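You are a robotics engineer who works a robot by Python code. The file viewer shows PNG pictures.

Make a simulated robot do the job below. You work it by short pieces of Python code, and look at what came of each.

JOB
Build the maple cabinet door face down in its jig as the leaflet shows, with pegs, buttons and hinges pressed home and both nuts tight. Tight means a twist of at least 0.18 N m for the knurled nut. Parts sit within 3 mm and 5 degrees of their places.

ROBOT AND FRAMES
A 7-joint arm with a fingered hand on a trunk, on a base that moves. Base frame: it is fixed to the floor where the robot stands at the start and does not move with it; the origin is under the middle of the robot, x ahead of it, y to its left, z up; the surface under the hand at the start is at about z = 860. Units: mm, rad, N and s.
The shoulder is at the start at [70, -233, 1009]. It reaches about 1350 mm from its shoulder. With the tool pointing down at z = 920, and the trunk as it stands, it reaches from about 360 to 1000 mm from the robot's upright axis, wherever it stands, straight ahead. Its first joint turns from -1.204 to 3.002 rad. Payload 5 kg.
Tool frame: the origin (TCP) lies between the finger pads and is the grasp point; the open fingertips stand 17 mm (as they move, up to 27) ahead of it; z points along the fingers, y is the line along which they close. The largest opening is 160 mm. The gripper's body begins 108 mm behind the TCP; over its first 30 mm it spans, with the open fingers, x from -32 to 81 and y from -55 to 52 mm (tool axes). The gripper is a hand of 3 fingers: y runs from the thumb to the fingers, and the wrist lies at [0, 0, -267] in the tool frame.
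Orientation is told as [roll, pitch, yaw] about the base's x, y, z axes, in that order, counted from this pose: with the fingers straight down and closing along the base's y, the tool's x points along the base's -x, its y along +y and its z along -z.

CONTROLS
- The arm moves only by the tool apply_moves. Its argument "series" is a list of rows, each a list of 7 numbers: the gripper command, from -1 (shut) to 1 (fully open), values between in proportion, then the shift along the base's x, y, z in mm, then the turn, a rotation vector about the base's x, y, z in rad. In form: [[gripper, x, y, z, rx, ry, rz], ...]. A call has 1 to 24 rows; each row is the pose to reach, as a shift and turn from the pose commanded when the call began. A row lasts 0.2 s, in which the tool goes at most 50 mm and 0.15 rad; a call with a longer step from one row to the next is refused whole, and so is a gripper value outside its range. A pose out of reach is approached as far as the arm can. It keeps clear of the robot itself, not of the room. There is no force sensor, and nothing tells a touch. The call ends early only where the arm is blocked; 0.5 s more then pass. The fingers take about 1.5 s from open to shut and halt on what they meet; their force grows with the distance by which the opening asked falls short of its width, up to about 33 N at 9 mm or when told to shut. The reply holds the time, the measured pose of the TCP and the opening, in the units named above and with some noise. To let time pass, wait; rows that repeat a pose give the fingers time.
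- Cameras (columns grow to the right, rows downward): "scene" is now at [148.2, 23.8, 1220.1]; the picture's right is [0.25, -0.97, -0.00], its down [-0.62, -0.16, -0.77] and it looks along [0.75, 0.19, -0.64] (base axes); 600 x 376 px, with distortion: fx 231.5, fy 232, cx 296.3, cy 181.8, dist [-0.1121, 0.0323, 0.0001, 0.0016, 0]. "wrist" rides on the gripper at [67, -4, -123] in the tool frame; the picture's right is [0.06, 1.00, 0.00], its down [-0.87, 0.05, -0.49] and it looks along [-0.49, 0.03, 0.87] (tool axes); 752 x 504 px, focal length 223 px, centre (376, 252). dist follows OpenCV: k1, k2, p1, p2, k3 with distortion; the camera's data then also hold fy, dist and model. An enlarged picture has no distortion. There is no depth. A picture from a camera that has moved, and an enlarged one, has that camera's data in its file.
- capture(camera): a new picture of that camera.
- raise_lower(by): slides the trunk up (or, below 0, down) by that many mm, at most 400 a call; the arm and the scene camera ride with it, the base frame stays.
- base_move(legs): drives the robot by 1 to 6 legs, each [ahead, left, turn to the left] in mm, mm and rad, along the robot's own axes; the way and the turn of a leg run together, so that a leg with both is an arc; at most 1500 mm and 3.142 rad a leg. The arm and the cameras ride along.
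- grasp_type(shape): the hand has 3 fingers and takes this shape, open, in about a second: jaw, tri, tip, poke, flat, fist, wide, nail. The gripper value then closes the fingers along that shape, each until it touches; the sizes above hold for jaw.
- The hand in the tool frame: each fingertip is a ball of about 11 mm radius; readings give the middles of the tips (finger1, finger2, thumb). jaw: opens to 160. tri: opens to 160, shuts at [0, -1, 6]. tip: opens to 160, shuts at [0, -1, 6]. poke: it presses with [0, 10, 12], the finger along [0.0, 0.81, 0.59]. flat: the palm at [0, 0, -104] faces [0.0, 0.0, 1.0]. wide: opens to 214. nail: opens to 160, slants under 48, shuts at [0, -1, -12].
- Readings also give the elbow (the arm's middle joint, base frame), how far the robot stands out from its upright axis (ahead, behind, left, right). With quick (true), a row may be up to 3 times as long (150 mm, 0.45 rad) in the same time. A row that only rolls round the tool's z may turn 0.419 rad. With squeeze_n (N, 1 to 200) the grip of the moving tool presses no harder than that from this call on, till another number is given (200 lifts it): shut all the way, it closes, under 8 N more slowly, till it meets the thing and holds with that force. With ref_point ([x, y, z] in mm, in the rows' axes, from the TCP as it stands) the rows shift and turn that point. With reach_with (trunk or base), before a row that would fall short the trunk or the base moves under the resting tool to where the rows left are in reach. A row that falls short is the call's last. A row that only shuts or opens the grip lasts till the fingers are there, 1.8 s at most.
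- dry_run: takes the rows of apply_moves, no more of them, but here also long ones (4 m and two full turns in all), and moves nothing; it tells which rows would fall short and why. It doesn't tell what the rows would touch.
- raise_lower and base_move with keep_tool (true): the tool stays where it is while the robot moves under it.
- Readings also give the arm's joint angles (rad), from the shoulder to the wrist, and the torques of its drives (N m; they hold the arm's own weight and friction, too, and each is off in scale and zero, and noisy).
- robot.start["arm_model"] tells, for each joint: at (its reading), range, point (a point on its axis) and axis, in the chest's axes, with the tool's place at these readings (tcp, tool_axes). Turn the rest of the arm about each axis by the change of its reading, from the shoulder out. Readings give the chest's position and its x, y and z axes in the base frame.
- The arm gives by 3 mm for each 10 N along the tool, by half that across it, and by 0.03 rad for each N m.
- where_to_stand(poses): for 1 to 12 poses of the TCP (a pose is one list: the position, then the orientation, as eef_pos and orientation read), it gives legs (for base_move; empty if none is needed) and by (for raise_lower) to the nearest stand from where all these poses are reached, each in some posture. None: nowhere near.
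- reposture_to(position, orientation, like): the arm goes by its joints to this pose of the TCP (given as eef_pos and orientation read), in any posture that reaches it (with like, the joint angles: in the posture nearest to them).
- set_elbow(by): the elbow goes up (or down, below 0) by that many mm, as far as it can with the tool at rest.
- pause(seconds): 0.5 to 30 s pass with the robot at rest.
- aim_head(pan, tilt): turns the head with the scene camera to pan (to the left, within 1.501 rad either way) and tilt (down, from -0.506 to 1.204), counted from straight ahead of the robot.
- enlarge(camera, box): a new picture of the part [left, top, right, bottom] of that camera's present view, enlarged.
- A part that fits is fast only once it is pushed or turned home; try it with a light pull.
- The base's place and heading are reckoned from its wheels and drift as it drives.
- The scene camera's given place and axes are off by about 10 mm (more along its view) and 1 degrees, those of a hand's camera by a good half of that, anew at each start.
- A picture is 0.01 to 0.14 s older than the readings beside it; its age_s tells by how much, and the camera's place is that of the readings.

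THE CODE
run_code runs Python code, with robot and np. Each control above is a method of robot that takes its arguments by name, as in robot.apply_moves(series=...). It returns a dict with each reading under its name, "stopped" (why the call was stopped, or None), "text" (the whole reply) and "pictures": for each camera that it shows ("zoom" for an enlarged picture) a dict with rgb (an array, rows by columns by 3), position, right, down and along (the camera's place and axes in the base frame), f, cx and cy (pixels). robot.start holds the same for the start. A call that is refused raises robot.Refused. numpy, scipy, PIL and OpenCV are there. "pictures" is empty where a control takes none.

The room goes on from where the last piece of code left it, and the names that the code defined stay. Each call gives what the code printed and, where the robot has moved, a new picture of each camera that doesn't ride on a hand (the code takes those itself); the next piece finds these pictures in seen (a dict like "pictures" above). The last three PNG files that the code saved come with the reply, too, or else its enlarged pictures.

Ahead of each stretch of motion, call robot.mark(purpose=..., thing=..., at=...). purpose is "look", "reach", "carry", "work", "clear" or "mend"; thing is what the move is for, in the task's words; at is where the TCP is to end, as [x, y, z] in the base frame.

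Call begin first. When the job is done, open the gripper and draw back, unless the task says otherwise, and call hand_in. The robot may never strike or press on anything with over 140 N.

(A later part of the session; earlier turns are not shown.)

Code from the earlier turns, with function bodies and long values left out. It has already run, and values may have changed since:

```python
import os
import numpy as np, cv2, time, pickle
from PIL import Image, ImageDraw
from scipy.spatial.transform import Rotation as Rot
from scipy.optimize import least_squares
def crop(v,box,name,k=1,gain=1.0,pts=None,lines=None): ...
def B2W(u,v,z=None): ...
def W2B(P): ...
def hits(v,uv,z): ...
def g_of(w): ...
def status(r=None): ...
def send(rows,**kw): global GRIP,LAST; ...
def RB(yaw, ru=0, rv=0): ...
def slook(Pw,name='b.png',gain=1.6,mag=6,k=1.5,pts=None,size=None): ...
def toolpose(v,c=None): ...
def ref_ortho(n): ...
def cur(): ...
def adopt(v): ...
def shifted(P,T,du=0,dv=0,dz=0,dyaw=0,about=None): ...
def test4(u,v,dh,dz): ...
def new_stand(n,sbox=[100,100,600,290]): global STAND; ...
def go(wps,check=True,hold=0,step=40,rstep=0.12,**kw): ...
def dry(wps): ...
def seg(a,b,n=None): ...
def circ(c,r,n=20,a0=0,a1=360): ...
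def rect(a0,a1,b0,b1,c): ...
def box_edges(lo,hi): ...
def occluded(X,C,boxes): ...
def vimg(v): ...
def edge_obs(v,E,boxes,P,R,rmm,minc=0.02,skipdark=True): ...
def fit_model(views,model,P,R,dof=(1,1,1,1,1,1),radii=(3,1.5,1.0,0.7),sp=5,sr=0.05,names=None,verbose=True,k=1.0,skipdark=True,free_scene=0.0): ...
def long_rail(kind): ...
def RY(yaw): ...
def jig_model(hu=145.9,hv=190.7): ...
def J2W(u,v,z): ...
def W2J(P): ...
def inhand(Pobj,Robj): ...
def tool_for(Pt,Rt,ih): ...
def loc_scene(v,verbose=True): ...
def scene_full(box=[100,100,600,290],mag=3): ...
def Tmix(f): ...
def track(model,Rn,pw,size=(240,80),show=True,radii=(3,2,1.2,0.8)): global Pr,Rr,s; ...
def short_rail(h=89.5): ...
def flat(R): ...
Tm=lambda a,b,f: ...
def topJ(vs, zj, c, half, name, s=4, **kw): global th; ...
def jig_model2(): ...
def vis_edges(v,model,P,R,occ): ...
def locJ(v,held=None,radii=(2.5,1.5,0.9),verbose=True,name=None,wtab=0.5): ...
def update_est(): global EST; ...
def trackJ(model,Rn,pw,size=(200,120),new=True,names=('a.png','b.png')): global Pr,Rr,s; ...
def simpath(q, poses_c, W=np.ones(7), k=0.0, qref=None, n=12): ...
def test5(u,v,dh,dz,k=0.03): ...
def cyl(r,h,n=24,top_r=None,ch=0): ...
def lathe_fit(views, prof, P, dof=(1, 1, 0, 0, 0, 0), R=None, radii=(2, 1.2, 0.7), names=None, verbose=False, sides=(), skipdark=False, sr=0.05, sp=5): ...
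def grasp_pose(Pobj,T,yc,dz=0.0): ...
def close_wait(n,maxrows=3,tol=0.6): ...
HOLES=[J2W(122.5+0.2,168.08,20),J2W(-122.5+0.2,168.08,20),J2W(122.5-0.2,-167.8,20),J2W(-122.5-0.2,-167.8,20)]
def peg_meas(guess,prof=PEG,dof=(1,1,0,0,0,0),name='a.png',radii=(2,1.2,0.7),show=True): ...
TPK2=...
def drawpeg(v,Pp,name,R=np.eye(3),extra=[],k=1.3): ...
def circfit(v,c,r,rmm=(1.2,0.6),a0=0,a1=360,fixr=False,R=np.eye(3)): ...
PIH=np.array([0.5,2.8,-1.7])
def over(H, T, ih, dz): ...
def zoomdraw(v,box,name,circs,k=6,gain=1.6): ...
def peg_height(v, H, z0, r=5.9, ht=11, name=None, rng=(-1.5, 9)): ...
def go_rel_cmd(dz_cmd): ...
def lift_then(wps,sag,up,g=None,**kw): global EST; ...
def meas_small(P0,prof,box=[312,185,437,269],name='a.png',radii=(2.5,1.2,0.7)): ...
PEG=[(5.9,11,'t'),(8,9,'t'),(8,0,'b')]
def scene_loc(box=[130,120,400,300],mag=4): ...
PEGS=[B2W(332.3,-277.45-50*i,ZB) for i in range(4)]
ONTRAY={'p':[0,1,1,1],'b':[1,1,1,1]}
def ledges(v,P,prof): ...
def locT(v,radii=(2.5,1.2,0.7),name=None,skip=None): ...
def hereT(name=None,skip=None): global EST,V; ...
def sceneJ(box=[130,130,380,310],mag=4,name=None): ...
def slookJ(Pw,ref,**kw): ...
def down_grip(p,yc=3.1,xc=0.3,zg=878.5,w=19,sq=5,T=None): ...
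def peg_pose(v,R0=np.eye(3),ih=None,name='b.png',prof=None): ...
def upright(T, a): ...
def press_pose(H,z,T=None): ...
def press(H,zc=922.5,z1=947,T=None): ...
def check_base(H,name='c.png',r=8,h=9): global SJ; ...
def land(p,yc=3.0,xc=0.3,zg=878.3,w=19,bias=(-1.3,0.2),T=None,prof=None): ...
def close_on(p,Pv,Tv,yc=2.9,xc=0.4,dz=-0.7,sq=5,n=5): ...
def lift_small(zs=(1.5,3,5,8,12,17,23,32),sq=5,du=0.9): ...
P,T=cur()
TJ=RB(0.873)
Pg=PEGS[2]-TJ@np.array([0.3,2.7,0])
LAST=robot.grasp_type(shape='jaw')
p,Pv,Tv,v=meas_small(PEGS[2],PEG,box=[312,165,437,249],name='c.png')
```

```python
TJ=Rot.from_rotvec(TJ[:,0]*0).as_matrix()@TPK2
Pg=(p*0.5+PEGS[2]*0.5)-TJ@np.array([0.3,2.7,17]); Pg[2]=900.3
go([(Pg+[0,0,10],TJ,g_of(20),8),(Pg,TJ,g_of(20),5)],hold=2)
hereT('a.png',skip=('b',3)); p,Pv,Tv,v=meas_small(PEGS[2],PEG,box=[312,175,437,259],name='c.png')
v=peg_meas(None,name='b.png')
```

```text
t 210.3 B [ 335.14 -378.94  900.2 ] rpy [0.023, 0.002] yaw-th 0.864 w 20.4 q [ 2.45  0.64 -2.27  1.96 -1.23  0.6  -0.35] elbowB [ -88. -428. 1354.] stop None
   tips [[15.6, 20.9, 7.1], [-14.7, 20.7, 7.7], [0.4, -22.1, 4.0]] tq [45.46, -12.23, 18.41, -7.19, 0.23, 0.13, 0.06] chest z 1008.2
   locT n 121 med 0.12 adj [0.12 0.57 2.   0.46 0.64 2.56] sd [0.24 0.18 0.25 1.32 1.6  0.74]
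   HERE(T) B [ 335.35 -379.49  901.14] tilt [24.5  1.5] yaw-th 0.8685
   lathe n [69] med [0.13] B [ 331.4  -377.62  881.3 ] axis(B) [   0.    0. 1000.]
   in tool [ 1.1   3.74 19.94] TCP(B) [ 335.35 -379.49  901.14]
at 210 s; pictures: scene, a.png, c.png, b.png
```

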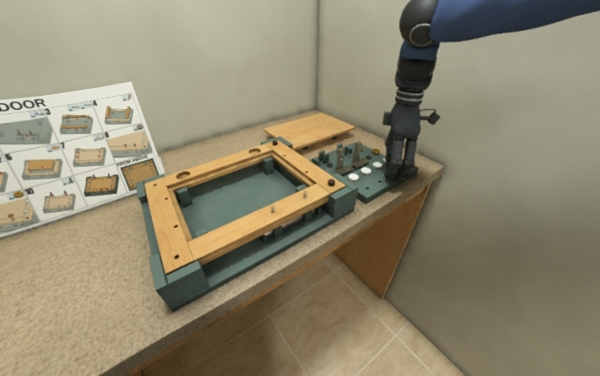

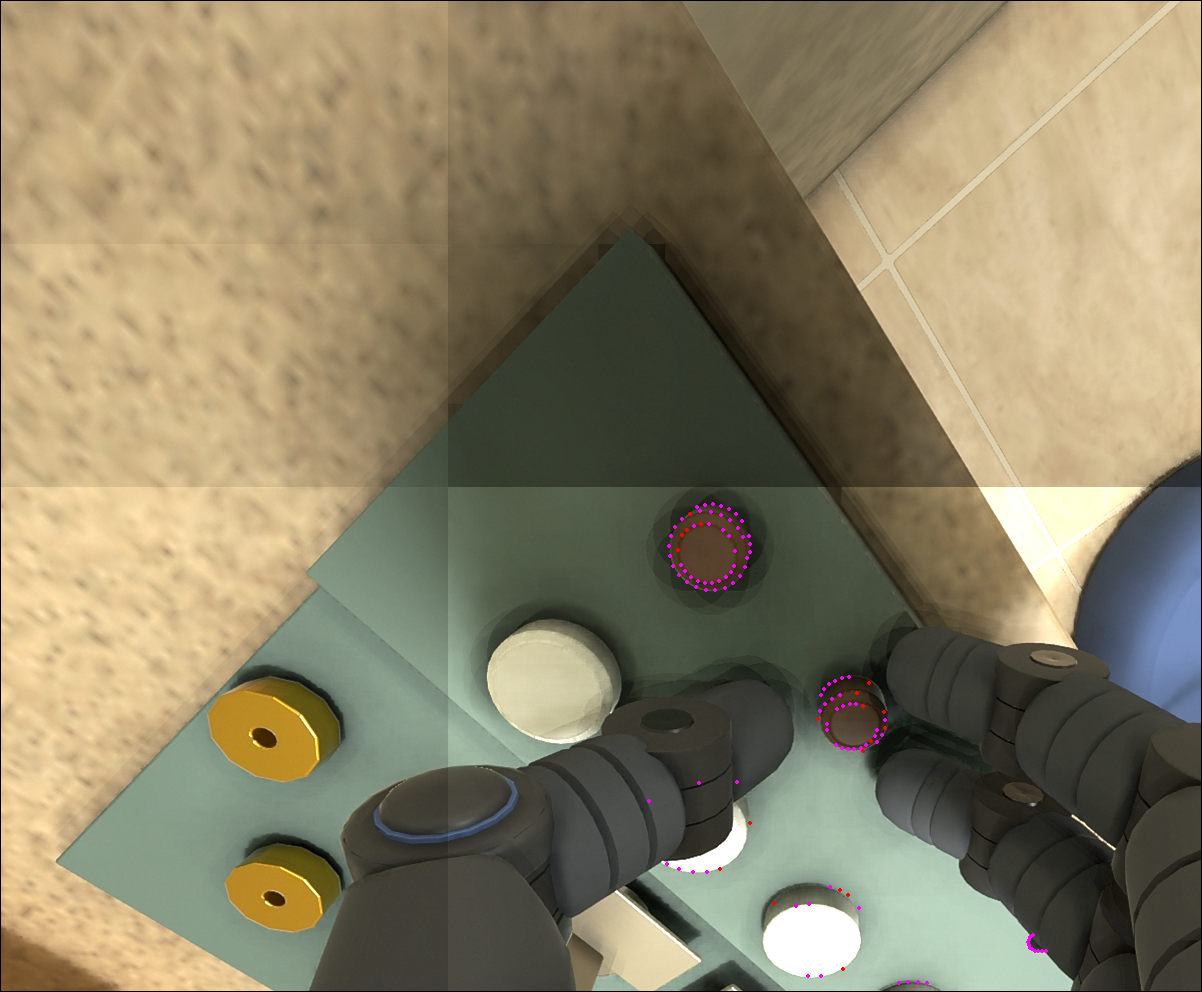

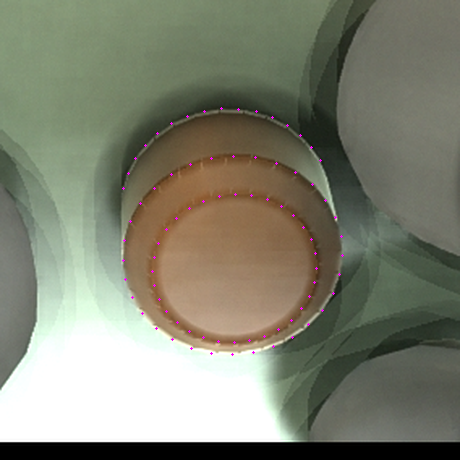

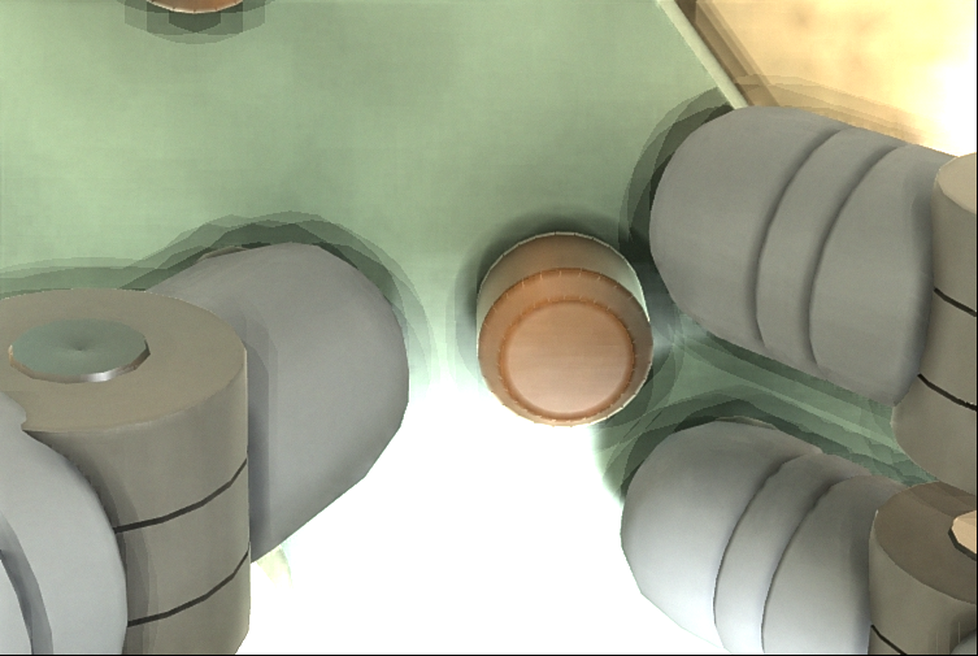

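```python
d=Tv@np.array([1.1-0.4,3.74-3.0,0])*0.6; d[2]=0.7; d=list(map(float,d))
send([[-1,d[0],d[1],d[2]-0.1*(i%2),0,0,0] for i in range(6)],squeeze_n=5); status()
v=peg_meas(None,name='a.png')
send([[-1,0,0,z,0,0,0] for z in (1.5,3,5)]); status()
v=peg_meas(None,name='b.png')
```

```text
t 212.5 B [ 333.9  -379.05  902.  ] rpy [0.027, 0.002] yaw-th 0.864 w 0.0 q [ 2.45  0.64 -2.27  1.96 -1.23  0.6  -0.36] elbowB [ -88. -430. 1353.] stop None
   tips [[14.4, 7.9, 5.8], [-14.9, 6.4, 6.2], [0.1, -11.6, 5.0]] tq [46.72, -12.7, 19.28, -9.53, 0.15, -0.19, -0.03] chest z 1008.1
t 213.6 B [ 332.7  -378.97  903.9 ] rpy [0.027, 0.002] yaw-th 0.864 w 0.0 q [ 2.45  0.64 -2.27  1.96 -1.23  0.61 -0.36] elbowB [ -89. -427. 1355.] stop None
   tips [[15.7, 5.6, 4.8], [-15.3, 5.9, 4.6], [0.2, -8.8, 3.3]] tq [49.72, -11.56, 19.27, -9.25, -0.15, -0.18, 0.06] chest z 1008.1
at 214 s; pictures: scene, a.png, b.png
```

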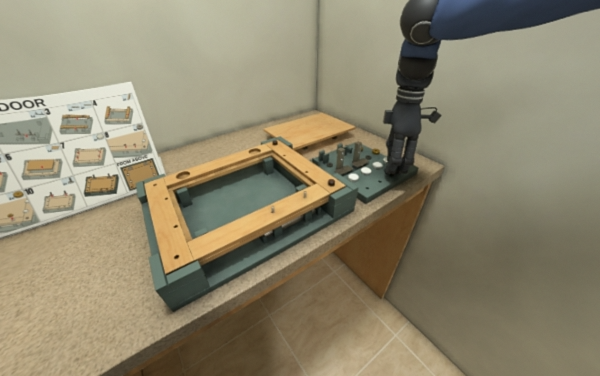

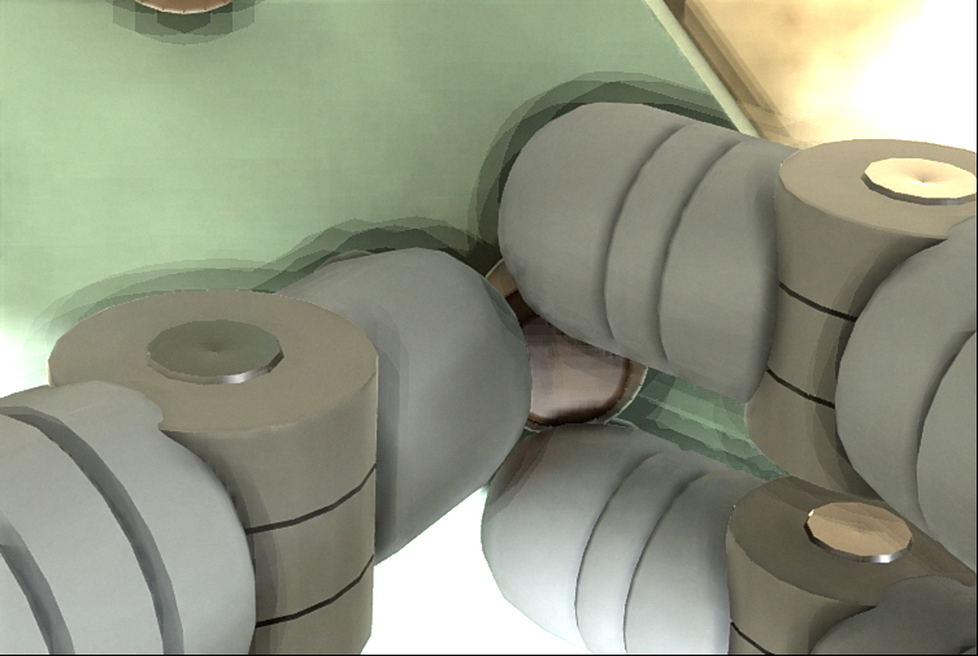

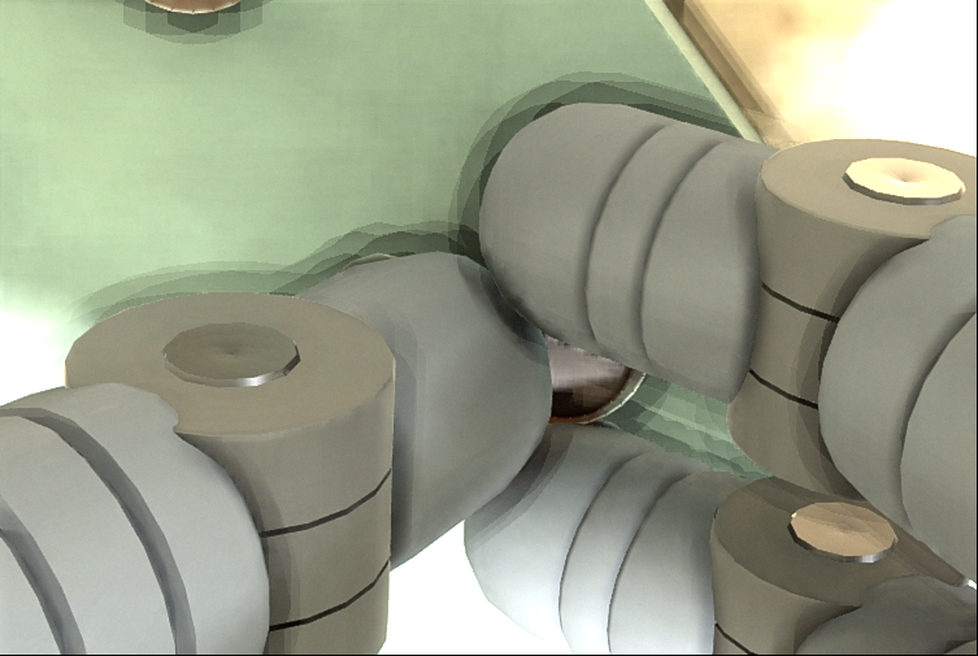

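```python
hereT(skip=('b',3)); P,T=cur()
Pg=PEGS[2]-TPK2@np.array([0.4,2.7,0]); Pg[2]=880.2
robot.mark(purpose='mend',thing='peg',at=[float(x) for x in Pg])
send([[g_of(15),0,0,3,0,0,0],[g_of(25),0,0,14,0,0,0],[g_of(35),0,0,26,0,0,0]],squeeze_n=200)
LAST=robot.grasp_type(shape='nail'); GRIP=1.0
send([[g_of(17),0,0,0,0,0,0]]); status()
hereT(skip=('b',3))
go([(Pg+[0,0,18],TPK2,g_of(17),16),(Pg+[0,0,4],TPK2,g_of(17),6)],hold=2)
hereT(skip=('b',3)); p,Pv,Tv,v=meas_small(PEGS[2],PEG,name='c.png')
```

```text
locT n 100 med 0.16 adj [-0.24 -0.71  1.03 -0.22 -1.11  4.15] sd [0.26 0.21 0.27 1.48 1.72 1.  ]
   HERE(T) B [ 334.04 -379.89  904.67] tilt [28.3 -1.2] yaw-th 0.8711
t 218.9 B [ 333.94 -380.17  930.5 ] rpy [0.028, 0.001] yaw-th 0.865 w 16.8 q [ 2.48  0.63 -2.26  1.93 -1.26  0.64 -0.39] elbowB [ -92. -421. 1365.] stop None
   tips [[14.6, 19.2, -10.5], [-14.9, 19.1, -12.5], [0.1, -21.2, -13.0]] tq [49.84, -12.65, 20.82, -10.7, 0.16, -0.11, -0.01] chest z 1008.1
   locT n 127 med 0.12 adj [ 0.86  0.01  0.66 -0.24  0.24  0.76] sd [0.32 0.25 0.28 1.49 1.72 0.63]
   HERE(T) B [ 334.52 -379.57  931.54] tilt [26.3  1. ] yaw-th 0.8684
t 220.6 B [ 335.42 -377.06  883.6 ] rpy [0.036, 0.003] yaw-th 0.865 w 16.8 q [ 2.42  0.64 -2.27  1.96 -1.22  0.59 -0.35] elbowB [ -80. -435. 1342.] stop None
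   tips [[14.6, 19.2, -10.5], [-14.6, 18.6, -10.8], [0.1, -21.2, -13.0]] tq [50.01, -12.77, 20.86, -9.88, 0.12, -0.08, -0.04] chest z 1007.0
   locT n 116 med 0.17 adj [ 0.16 -0.21  0.08  1.72 -0.66  3.43] sd [0.22 0.17 0.25 1.45 1.61 0.76]
   HERE(T) B [ 335.54 -378.53  883.79] tilt [37.5  0.5] yaw-th 0.8684
   lathe n [69] med [0.05] B [ 331.32 -376.66  881.3 ] axis(B) [   0.    0. 1000.]
   in tool [1.3  4.34 2.65] TCP(B) [ 335.54 -378.53  883.79]
at 221 s; pictures: scene, c.png
```

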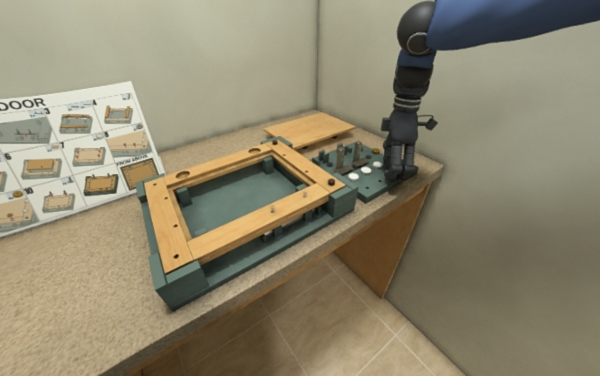

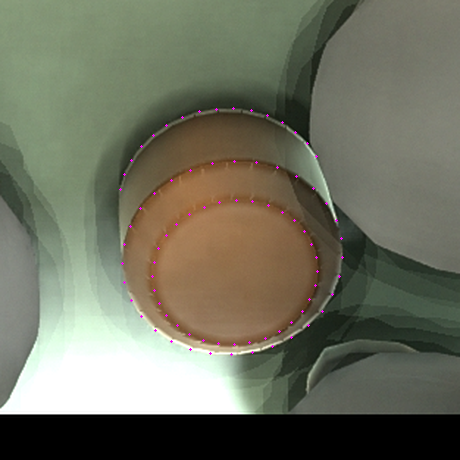

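```python
d=Tv@np.array([0.85,0.8,0]); d=list(map(float,d))
send([[g_of(17),d[0],d[1],-2,0,0,0],[g_of(17),d[0],d[1],-3.7,0,0,0]]+[[-1,d[0],d[1],-3.7-0.1*(i%2),0,0,0] for i in range(7)],squeeze_n=5); status()
hereT(skip=('b',3)); v=peg_meas(None,name='a.png')
```

```text
t 222.9 B [ 332.92 -376.88  879.9 ] rpy [0.036, 0.003] yaw-th 0.865 w 3.1 q [ 2.42  0.64 -2.27  1.97 -1.22  0.58 -0.35] elbowB [ -83. -436. 1342.] stop None
   tips [[15.4, 10.3, -11.9], [-14.9, 10.2, -11.3], [0.1, -13.9, -13.8]] tq [48.55, -11.71, 19.97, -8.18, 0.21, 0.0, 0.03] chest z 1007.0
   locT n 108 med 0.15 adj [ 0.36 -1.24  0.86 -0.55 -0.13  6.65] sd [0.21 0.18 0.25 1.5  1.61 1.04]
   HERE(T) B [ 333.07 -378.43  880.66] tilt [38.1  0.6] yaw-th 0.8744
at 223 s; pictures: scene, a.png
```

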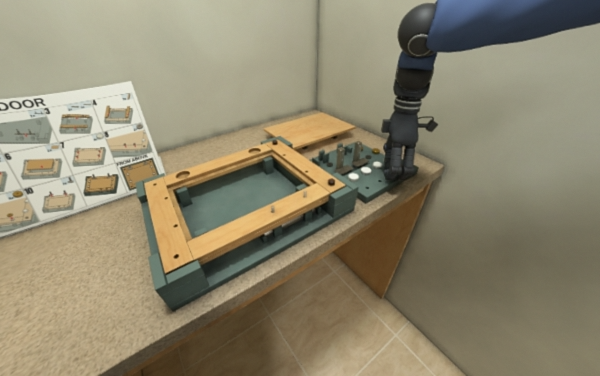

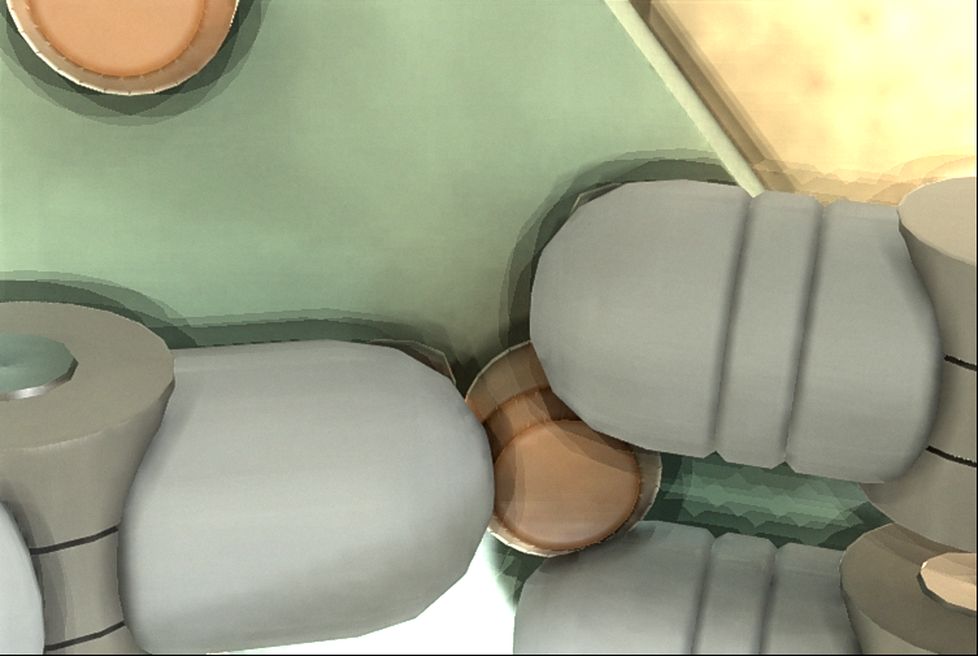

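```python
robot.mark(purpose='carry',thing='peg',at=[float(x) for x in over(HOLES[1],TPK2,PIH,8)])
P,T=cur(); d=-T[:,1]*0.8
def lift_step(zs,d=(0,0,0),name='a.png',skip=None):
    n=len(zs); send([[-1,float(d[0])*min(1,(i+1)/2),float(d[1])*min(1,(i+1)/2),z,0,0,0] for i,z in enumerate(zs)]); status()
    hereT(skip=skip); return peg_meas(None,name=name)
ONTRAY['p'][2]=0
v=lift_step((1.2,2.5,4.5),d,skip=('p',2))
```

```text
t 223.9 B [ 333.69 -379.83  883.8 ] rpy [0.038, 0.001] yaw-th 0.864 w 2.6 q [ 2.43  0.64 -2.28  1.96 -1.21  0.59 -0.35] elbowB [ -85. -434. 1346.] stop None
   tips [[15.4, 10.3, -11.9], [-14.9, 10.2, -11.3], [0.1, -13.9, -13.8]] tq [50.51, -13.21, 20.92, -10.01, 0.13, -0.12, -0.05] chest z 1006.8
   locT n 95 med 0.15 adj [-0.35 -0.79  0.54 -1.48 -0.62  1.71] sd [0.21 0.18 0.26 1.44 1.59 0.85]
   HERE(T) B [ 334.44 -379.7   883.93] tilt [37.1  0.6] yaw-th 0.8694
at 224 s; pictures: scene, a.png
```

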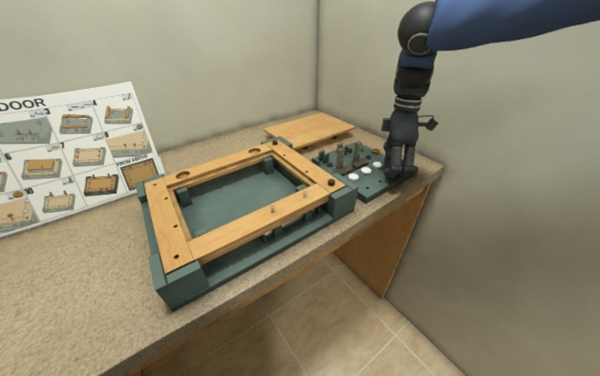

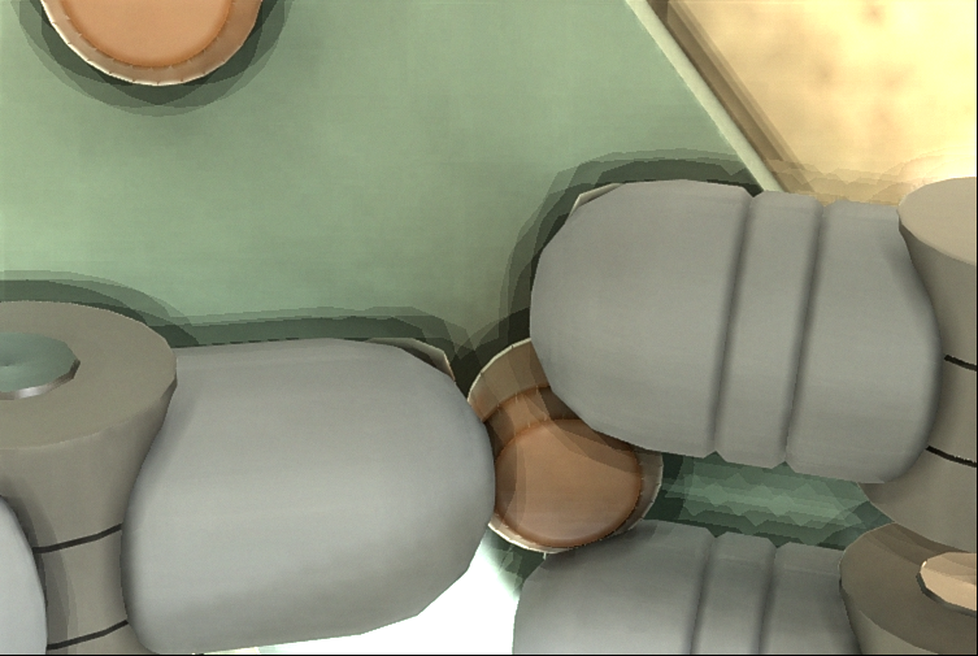

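```python
v=lift_step((1.5,3.2,5,7),-T[:,0]*0.4,skip=('p',2))
```

```text
t 225.2 B [ 332.34 -376.69  888.8 ] rpy [0.038, 0.001] yaw-th 0.864 w 0.6 q [ 2.44  0.63 -2.28  1.96 -1.22  0.6  -0.35] elbowB [ -82. -429. 1349.] stop None
   tips [[14.6, 6.5, -13.6], [-14.9, 8.1, -12.3], [0.2, -12.6, -13.0]] tq [50.77, -12.64, 21.13, -10.09, 0.15, -0.13, -0.11] chest z 1006.8
   locT n 98 med 0.15 adj [-0.19 -0.12  1.24 -2.35 -1.46  2.29] sd [0.23 0.19 0.26 1.41 1.61 0.74]
   HERE(T) B [ 334.31 -378.64  891.02] tilt [37.7  3.6] yaw-th 0.8675
at 225 s; pictures: scene, a.png
```

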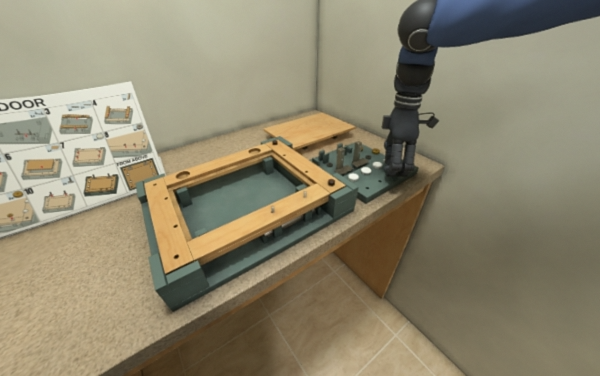

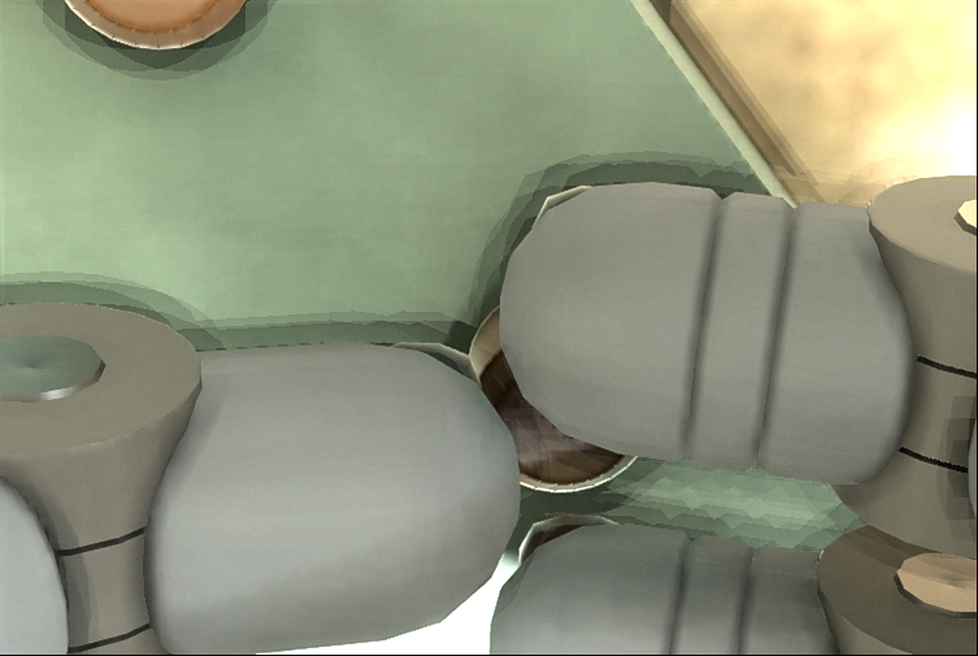

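```python
ONTRAY['p'][2]=1
v=peg_meas(None,name=None); Pv,Tv=toolpose(v)
def totool(v,uv,z):
    Pv,Tv=toolpose(v); uv=np.atleast_2d(np.array(uv,float))
    X=hits(v,uv,Pv[2]-10); C=Tv.T@(v.pos-Pv); D=(X-v.pos)@Tv
    return C+D*((z-C[2])/D[:,2])[:,None]
print('cam in tool',Tv.T@(v.pos-Pv))
crop(v,[280,120,500,320],'a.png',5,2.2)
crop(v,[370,350,520,470],'b.png',6,2.2)
for nm,pts,zs in [('f1',[(590,186),(548,199),(535,222)],(-2,0)),('f2',[(618,521),(570,516),(540,521),(520,555)],(-1.5,0.5)),('th',[(395,344),(440,344),(468,356),(480,385)],(-1.5,0.5))]:
    for z in zs: print(nm,z,totool(v,np.array(pts)/1.3-0.5,z).round(1).tolist())
# ball silhouettes
def ballfit(pts,r):
    Pv,Tv=toolpose(v); C=Tv.T@(v.pos-Pv); D=totool(v,np.array(pts)/1.3-0.5,0)-C; D/=np.linalg.norm(D,axis=1)[:,None]
    f=lambda x:np.linalg.norm(np.cross(x[:3]-C,D),axis=1)-(r if r else x[3])
    return least_squares(lambda x:np.r_[f(x),(x[2]+13)/3],[0,0,-13,11]).x.round(2)
print('f1',ballfit([(501,310),(505,275),(520,245),(545,210),(585,188),(640,182),(508,360),(540,410),(590,445),(640,458)],None))
print('f2',ballfit([(491,640),(497,598),(520,565),(560,535),(610,524)],None))
print('th',ballfit([(519,480),(512,435),(480,388),(430,355),(380,345),(515,530),(490,580),(430,622)],None))
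print(LAST['fingertips'])
```

```text
cam in tool [  69.46   -5.81 -131.39]
f1 -2 [[21.8, 3.9, -2.0], [20.5, 0.7, -2.0], [18.5, -0.2, -2.0]]
f1 0 [[21.0, 4.1, 0.0], [19.8, 0.8, 0.0], [17.7, -0.1, 0.0]]
f2 -1.5 [[-9.1, 8.7, -1.5], [-8.8, 4.5, -1.5], [-9.4, 1.9, -1.5], [-13.0, 0.4, -1.5]]
f2 0.5 [[-10.3, 8.9, 0.5], [-10.0, 4.7, 0.5], [-10.7, 2.0, 0.5], [-14.3, 0.5, 0.5]]
th -1.5 [[7.0, -11.1, -1.5], [7.2, -7.4, -1.5], [6.2, -5.0, -1.5], [3.6, -3.9, -1.5]]
th 0.5 [[6.1, -11.2, 0.5], [6.3, -7.4, 0.5], [5.3, -5.0, 0.5], [2.6, -3.9, 0.5]]
f1 [ 15.7    7.4  -13.02  10.26]
f2 [ 232.14 -216.33  -13.    291.19]
th [ -0.11 -11.71 -13.    11.29]
[[14.6, 6.5, -13.6], [-14.9, 8.1, -12.3], [0.2, -12.6, -13.0]]
at 225 s; pictures: a.png, b.png
```

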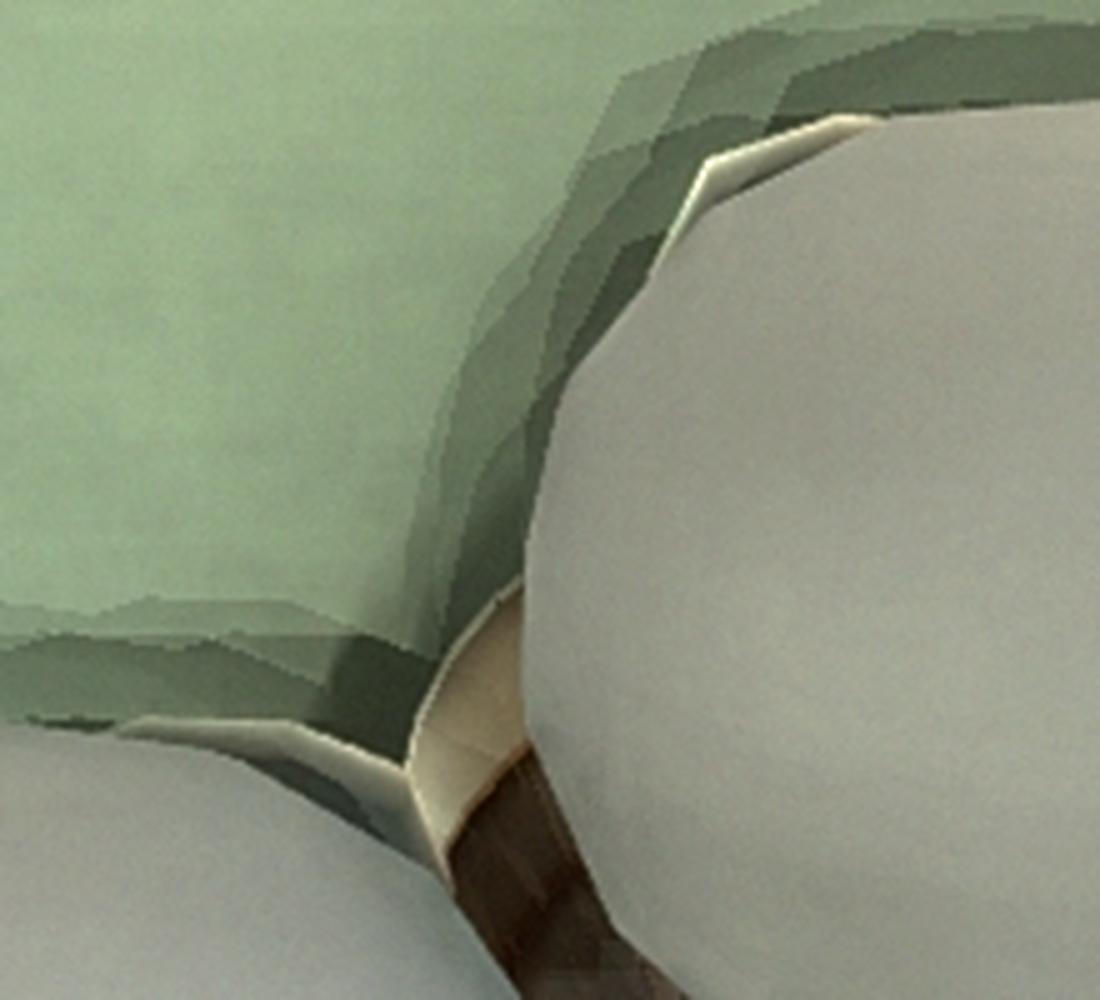

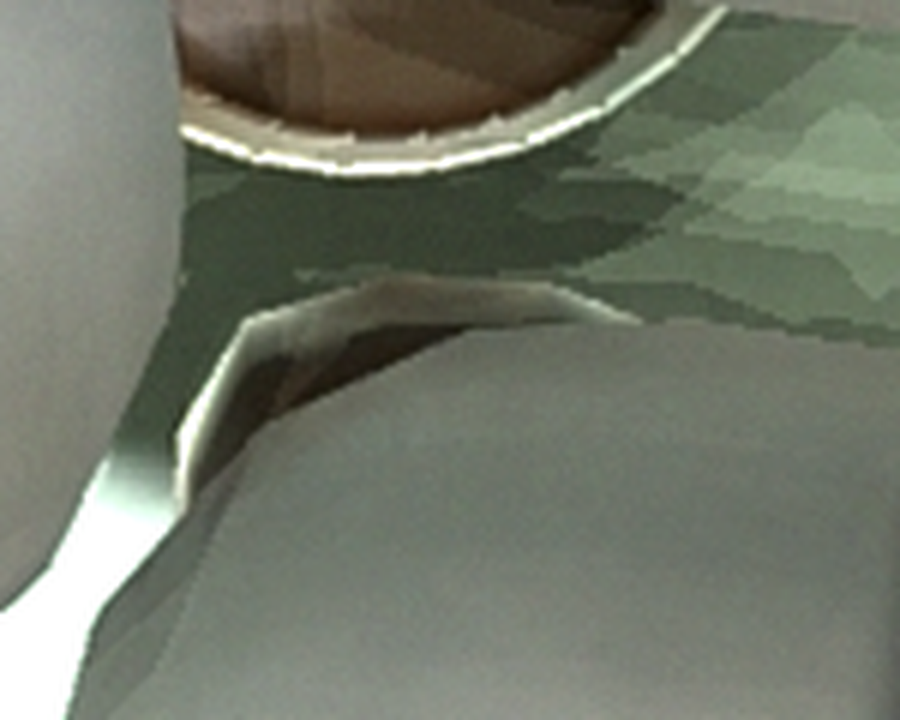

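```python
hereT(skip=('b',3)); P,T=cur()
Pg=PEGS[2]-T@np.array([0.4,2.8,0])+B2W(-0.7,0.3,0); Pg[2]=879.6
robot.mark(purpose='mend',thing='peg',at=[float(x) for x in Pg])
send([[g_of(17),0,0,0,0,0,0]],squeeze_n=200); EST=(LAST['clock'],P,T,None)
go([(Pg,T,g_of(17),4)],hold=1)
hereT(skip=('b',3)); p,Pv,Tv,v=meas_small(PEGS[2],PEG,name=None)
close_on(p,Pv,Tv,yc=2.8,xc=0.3,dz=0,sq=5,n=6)
hereT(skip=('b',3)); va=peg_meas(None,name=None)
ONTRAY['p'][2]=0
vb=lift_step((1.5,3,5),name=None,skip=('p',2))
LAST=robot.pause(seconds=1.0); vc=peg_meas(None,name=None)
def strip(vs,name,box=[330,220,560,450],k=2.2,gain=2.2):
    ims=[crop(v,box,'_t.png',k,gain) for v in vs]; os.remove('_t.png'); w,h=ims[0].size
    o=Image.new('RGB',(w*len(ims),h))
    for i,im in enumerate(ims): o.paste(im,(w*i,0))
    o.save(name)
strip([va,vb,vc],'a.png'); status()
```

```text
locT n 97 med 0.13 adj [ 0.12 -0.33  0.78 -0.2  -0.05  3.  ] sd [0.24 0.18 0.25 1.38 1.67 0.71]
   HERE(T) B [ 334.4  -378.55  890.67] tilt [40.1  2.5] yaw-th 0.8682
t 227.2 B [ 332.04 -377.36  880.7 ] rpy [0.037, 0.002] yaw-th 0.863 w 16.1 q [ 2.42  0.64 -2.28  1.97 -1.21  0.58 -0.35] elbowB [ -80. -434. 1343.] stop None
   tips [[15.2, 18.9, -11.5], [-15.0, 19.3, -11.6], [0.0, -20.3, -14.7]] tq [48.42, -13.05, 20.87, -8.4, 0.38, -0.03, -0.03] chest z 1006.8
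   locT n 115 med 0.17 adj [-0.34 -1.45  0.23  2.73  0.49  1.67] sd [0.22 0.18 0.25 1.46 1.63 1.  ]
   HERE(T) B [ 333.99 -378.89  881.  ] tilt [39.2 -1.7] yaw-th 0.8691
   lathe n [72] med [0.05] B [ 331.42 -376.8   881.3 ] axis(B) [   0.    0. 1000.]
   in tool [ 0.07  3.33 -0.17] TCP(B) [ 333.99 -378.89  881.  ]
t 229.0 B [ 331.62 -376.79  880.2 ] rpy [0.037, 0.002] yaw-th 0.863 w 2.6 q [ 2.42  0.64 -2.28  1.97 -1.21  0.58 -0.35] elbowB [ -82. -433. 1348.] stop None
   tips [[15.3, 10.9, -12.0], [-14.8, 10.4, -12.1], [-0.6, -14.5, -13.7]] tq [48.74, -12.68, 20.37, -8.18, 0.08, 0.08, -0.1] chest z 1006.8
   locT n 100 med 0.12 adj [-0.33 -1.05  0.53  0.65  1.05  0.88] sd [0.21 0.17 0.24 1.39 1.61 0.86]
   HERE(T) B [ 333.61 -378.21  880.74] tilt [39.   0.6] yaw-th 0.8684
t 230.1 B [ 333.03 -378.11  886.1 ] rpy [0.037, 0.0] yaw-th 0.865 w 1.2 q [ 2.43  0.64 -2.28  1.97 -1.22  0.59 -0.35] elbowB [ -83. -432. 1346.] stop None
   tips [[15.4, 8.9, -12.5], [-14.5, 8.6, -12.6], [0.8, -13.2, -13.7]] tq [50.64, -12.63, 21.5, -9.01, 0.07, 0.01, 0.04] chest z 1006.7
   locT n 104 med 0.15 adj [-0.54  0.56  0.93 -3.84 -2.45  2.31] sd [0.2  0.18 0.24 1.37 1.56 0.75]
   HERE(T) B [ 333.32 -378.83  885.95] tilt [33.5  2.6] yaw-th 0.8661
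t 231.1 B [ 333.13 -378.13  886.3 ] rpy [0.037, 0.001] yaw-th 0.865 w 0.2 q [ 2.43  0.64 -2.28  1.97 -1.22  0.59 -0.35] elbowB [ -84. -434. 1347.] stop None
   tips [[14.9, 8.1, -13.2], [-15.0, 8.5, -12.8], [0.8, -13.2, -13.7]] tq [50.01, -12.21, 20.93, -8.59, 0.05, 0.04, 0.01] chest z 1006.8
at 231 s; pictures: scene, a.png
```

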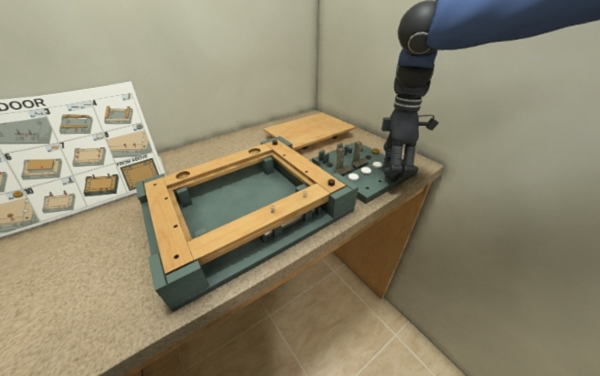

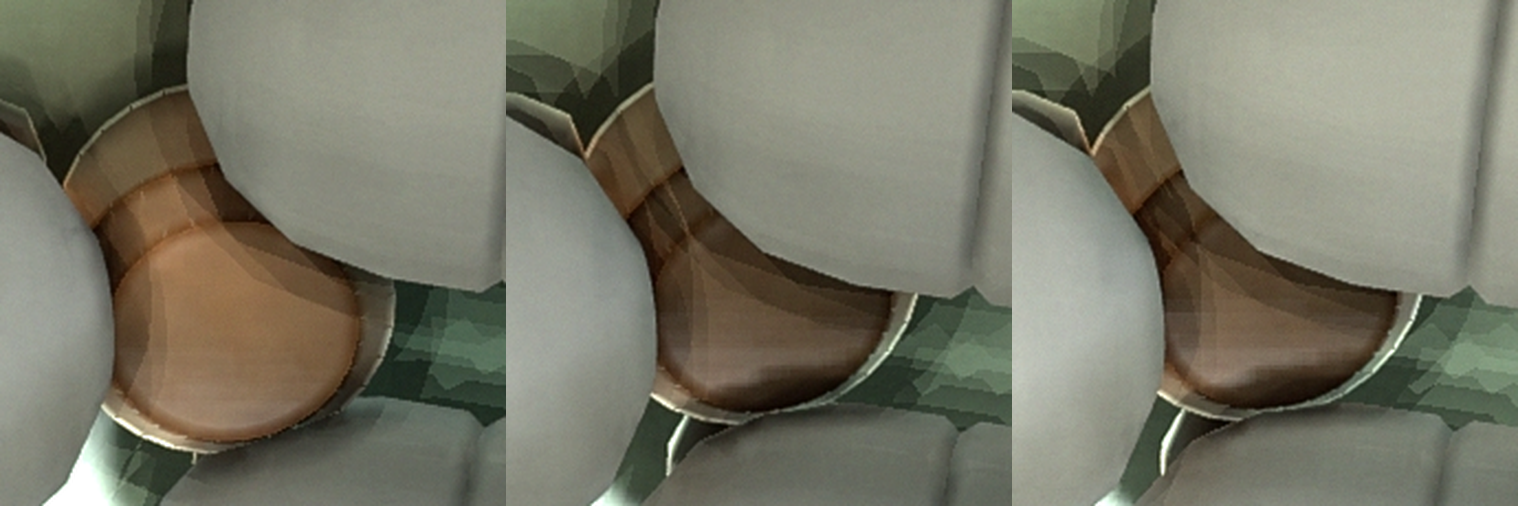

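```python
hereT(skip=('p',2)); vc=peg_meas(None,name=None)
for vv,nm,g,ax in ((va,'a.png',[0.4,2.8,-1],0),(vc,'b.png',[0.4,3.4,2.5],0.08)):
    Pv,Tv=toolpose(vv); R0=Rot.from_rotvec(Tv[:,0]*ax).as_matrix()
    p_,R_=peg_pose(vv,R0,np.array(g),name=nm); print('   TCP',W2B(Pv))
SJ=sceneJ(); s=slookJ(PEGS[2],SJ); uv=s.proj(PEGS[2][None])[0].astype(int)
zoomdraw(s,[uv[0]-60,uv[1]-60,uv[0]+60,uv[1]+40],'c.png',[(PEGS[2],8,(255,0,0))],k=7,gain=3)
```

```text
locT n 104 med 0.15 adj [-0.36  0.54  0.71 -3.18 -1.81  3.35] sd [0.21 0.18 0.26 1.43 1.55 0.72]
   HERE(T) B [ 333.38 -378.74  885.96] tilt [34.3  2.3] yaw-th 0.8671
   lathe n [46] med [0.03] B [ 331.25 -376.85  881.86] axis(B) [   6.   -8. 1000.]
   base in tool [ 0.49  2.73 -1.01] axis in tool [0.003, 0.029, -1.0]
   TCP [ 333.61 -378.21  880.74]
   lathe n [38] med [0.03] B [ 330.69 -377.04  883.63] axis(B) [-75. 114. 991.]
   base in tool [0.44 3.07 2.44] axis in tool [-0.037, 0.165, -0.986]
   TCP [ 333.38 -378.74  885.96]
   locJ scene n 975 med 0.22 table 263 0.05 adj [ 1.38 -1.14  0.41  0.58  0.79  0.09] sd [0.1  0.15 0.13 0.19 0.15 0.2 ]
at 231 s; pictures: a.png, b.png, c.png
```

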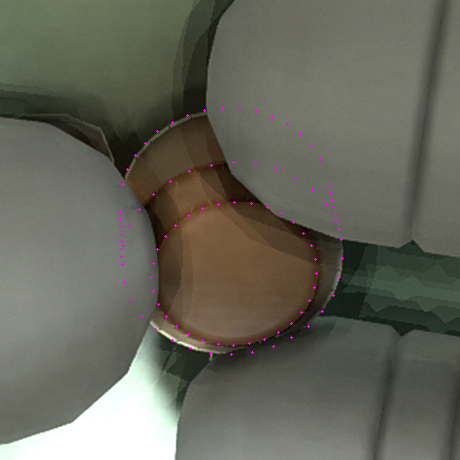

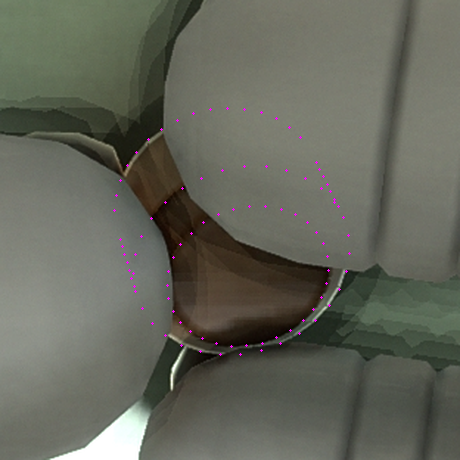

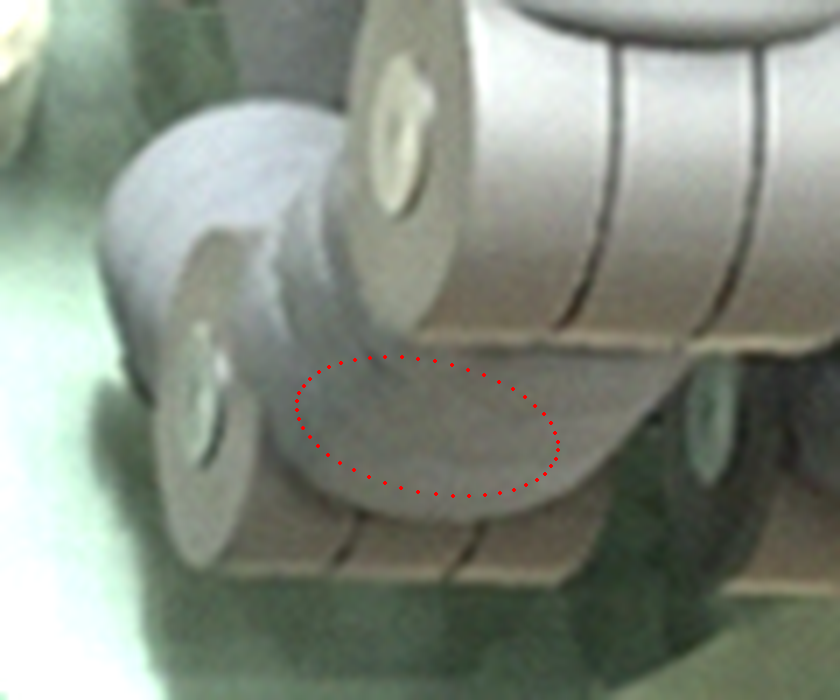

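```python
ONTRAY['p'][2]=1
P,T=cur()
Pg=PEGS[2]-T@np.array([0.3,3.3,0]); Pg[2]=879.6
send([[g_of(17),0,0,0,0,0,0]],squeeze_n=200); EST=(LAST['clock'],P,T,None)
go([(Pg,T,g_of(17),3)],hold=1)
hereT(skip=('b',3)); p,Pv,Tv,v=meas_small(PEGS[2],PEG,name=None)
close_on(PEGS[2],Pv,Tv,yc=3.3,xc=0.3,dz=0,sq=5,n=4)
va=peg_meas(None,name=None)
send([[-1,0,0,-0.1*(i%2),0,0,0] for i in range(4)],squeeze_n=15); status()
hereT(skip=('p',2)); vb=peg_meas(None,name=None)
strip([va,vb],'a.png',k=3)
Pv,Tv=toolpose(vb); p_,R_=peg_pose(vb,np.eye(3),np.array([0.3,3.4,-1]),name='b.png')
```

```text
t 233.4 B [ 334.04 -376.85  881.1 ] rpy [0.035, 0.003] yaw-th 0.866 w 17.2 q [ 2.42  0.64 -2.28  1.97 -1.21  0.58 -0.35] elbowB [ -79. -435. 1345.] stop None
   tips [[14.7, 18.4, -12.5], [-15.1, 18.9, -11.8], [-1.1, -20.4, -14.2]] tq [46.46, -12.1, 18.34, -8.1, 0.41, -0.15, -0.1] chest z 1006.8
   locT n 106 med 0.21 adj [ 1.15 -0.26 -0.77  1.02 -0.72 -0.22] sd [0.23 0.21 0.23 1.62 1.79 0.99]
   HERE(T) B [ 335.95 -378.86  879.36] tilt [34.4 -0.2] yaw-th 0.8655
   lathe n [72] med [0.07] B [ 331.66 -377.09  881.3 ] axis(B) [   0.    0. 1000.]
   in tool [ 1.43  4.48 -1.79] TCP(B) [ 335.95 -378.86  879.36]
t 234.7 B [ 333.48 -379.19  879.8 ] rpy [0.036, -0.004] yaw-th 0.865 w 3.9 q [ 2.42  0.64 -2.28  1.97 -1.21  0.58 -0.35] elbowB [ -79. -437. 1344.] stop None
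   tips [[15.2, 10.7, -12.9], [-14.8, 9.8, -12.4], [0.1, -15.4, -13.9]] tq [47.58, -12.39, 18.65, -8.78, -0.13, -0.31, -0.01] chest z 1006.7
t 235.6 B [ 333.18 -379.15  879.5 ] rpy [0.036, 0.0] yaw-th 0.865 w 1.1 q [ 2.42  0.64 -2.27  1.97 -1.21  0.58 -0.35] elbowB [ -79. -437. 1344.] stop None
   tips [[14.9, 9.4, -13.3], [-14.6, 8.2, -12.8], [-0.3, -13.7, -14.8]] tq [48.13, -12.06, 20.23, -7.13, 0.28, 0.06, 0.03] chest z 1006.8
   locT n 107 med 0.11 adj [ 0.34 -1.9   1.17 -2.1   0.75  5.42] sd [0.2  0.18 0.23 1.33 1.59 0.96]
   HERE(T) B [ 333.88 -379.3   880.4 ] tilt [35.  -0.3] yaw-th 0.8718
   lathe n [33] med [0.07] B [ 330.54 -377.06  880.72] axis(B) [ 24.  25. 999.]
   base in tool [ 0.43  4.   -0.19] axis in tool [-0.035, 0.033, -0.999]
at 236 s; pictures: scene, a.png, b.png
```

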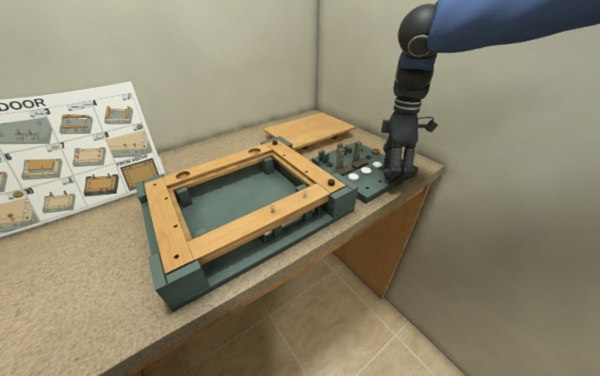

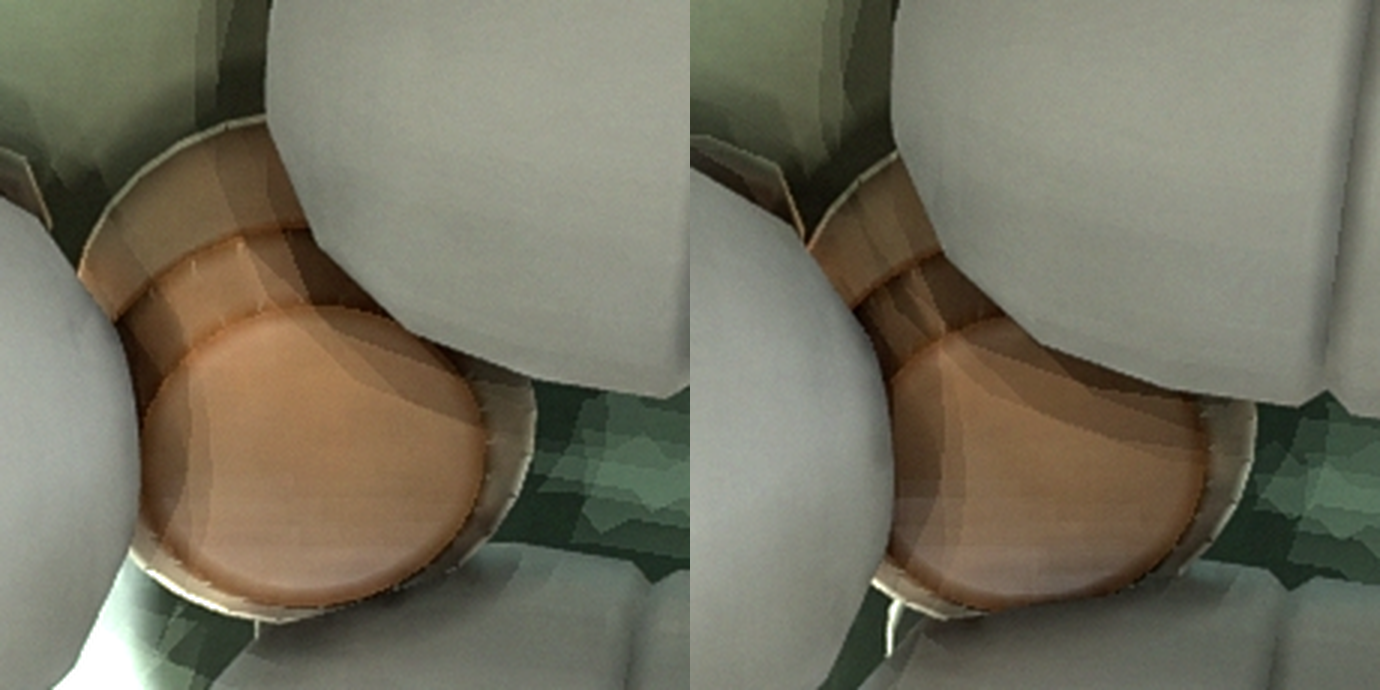

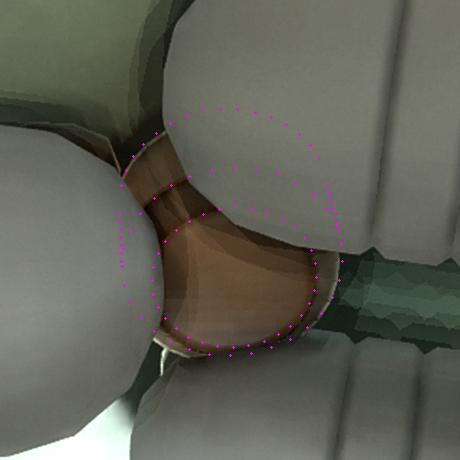

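```python
robot.mark(purpose='carry',thing='peg',at=[float(x) for x in over(HOLES[1],TPK2,PIH,8)])
d=B2W(1.3,-0.25,0)
send([[-1,float(d[0]),float(d[1]),z,0,0,0] for z in (1,4,10,17,24)]); status()
vc=peg_meas(None,name='a.png'); s=slook(PEGS[2],'c.png',gain=2)
```

```text
t 237.1 B [ 335.38 -378.67  901.1 ] rpy [0.036, 0.0] yaw-th 0.865 w 0.0 q [ 2.45  0.63 -2.28  1.95 -1.23  0.61 -0.36] elbowB [ -82. -428. 1355.] stop None
   tips [[14.7, 2.6, -14.0], [-15.4, 3.3, -14.0], [-0.7, -7.6, -15.1]] tq [49.56, -13.1, 21.43, -10.11, 0.15, -0.15, 0.01] chest z 1007.1
at 238 s; pictures: scene, a.png, c.png
```

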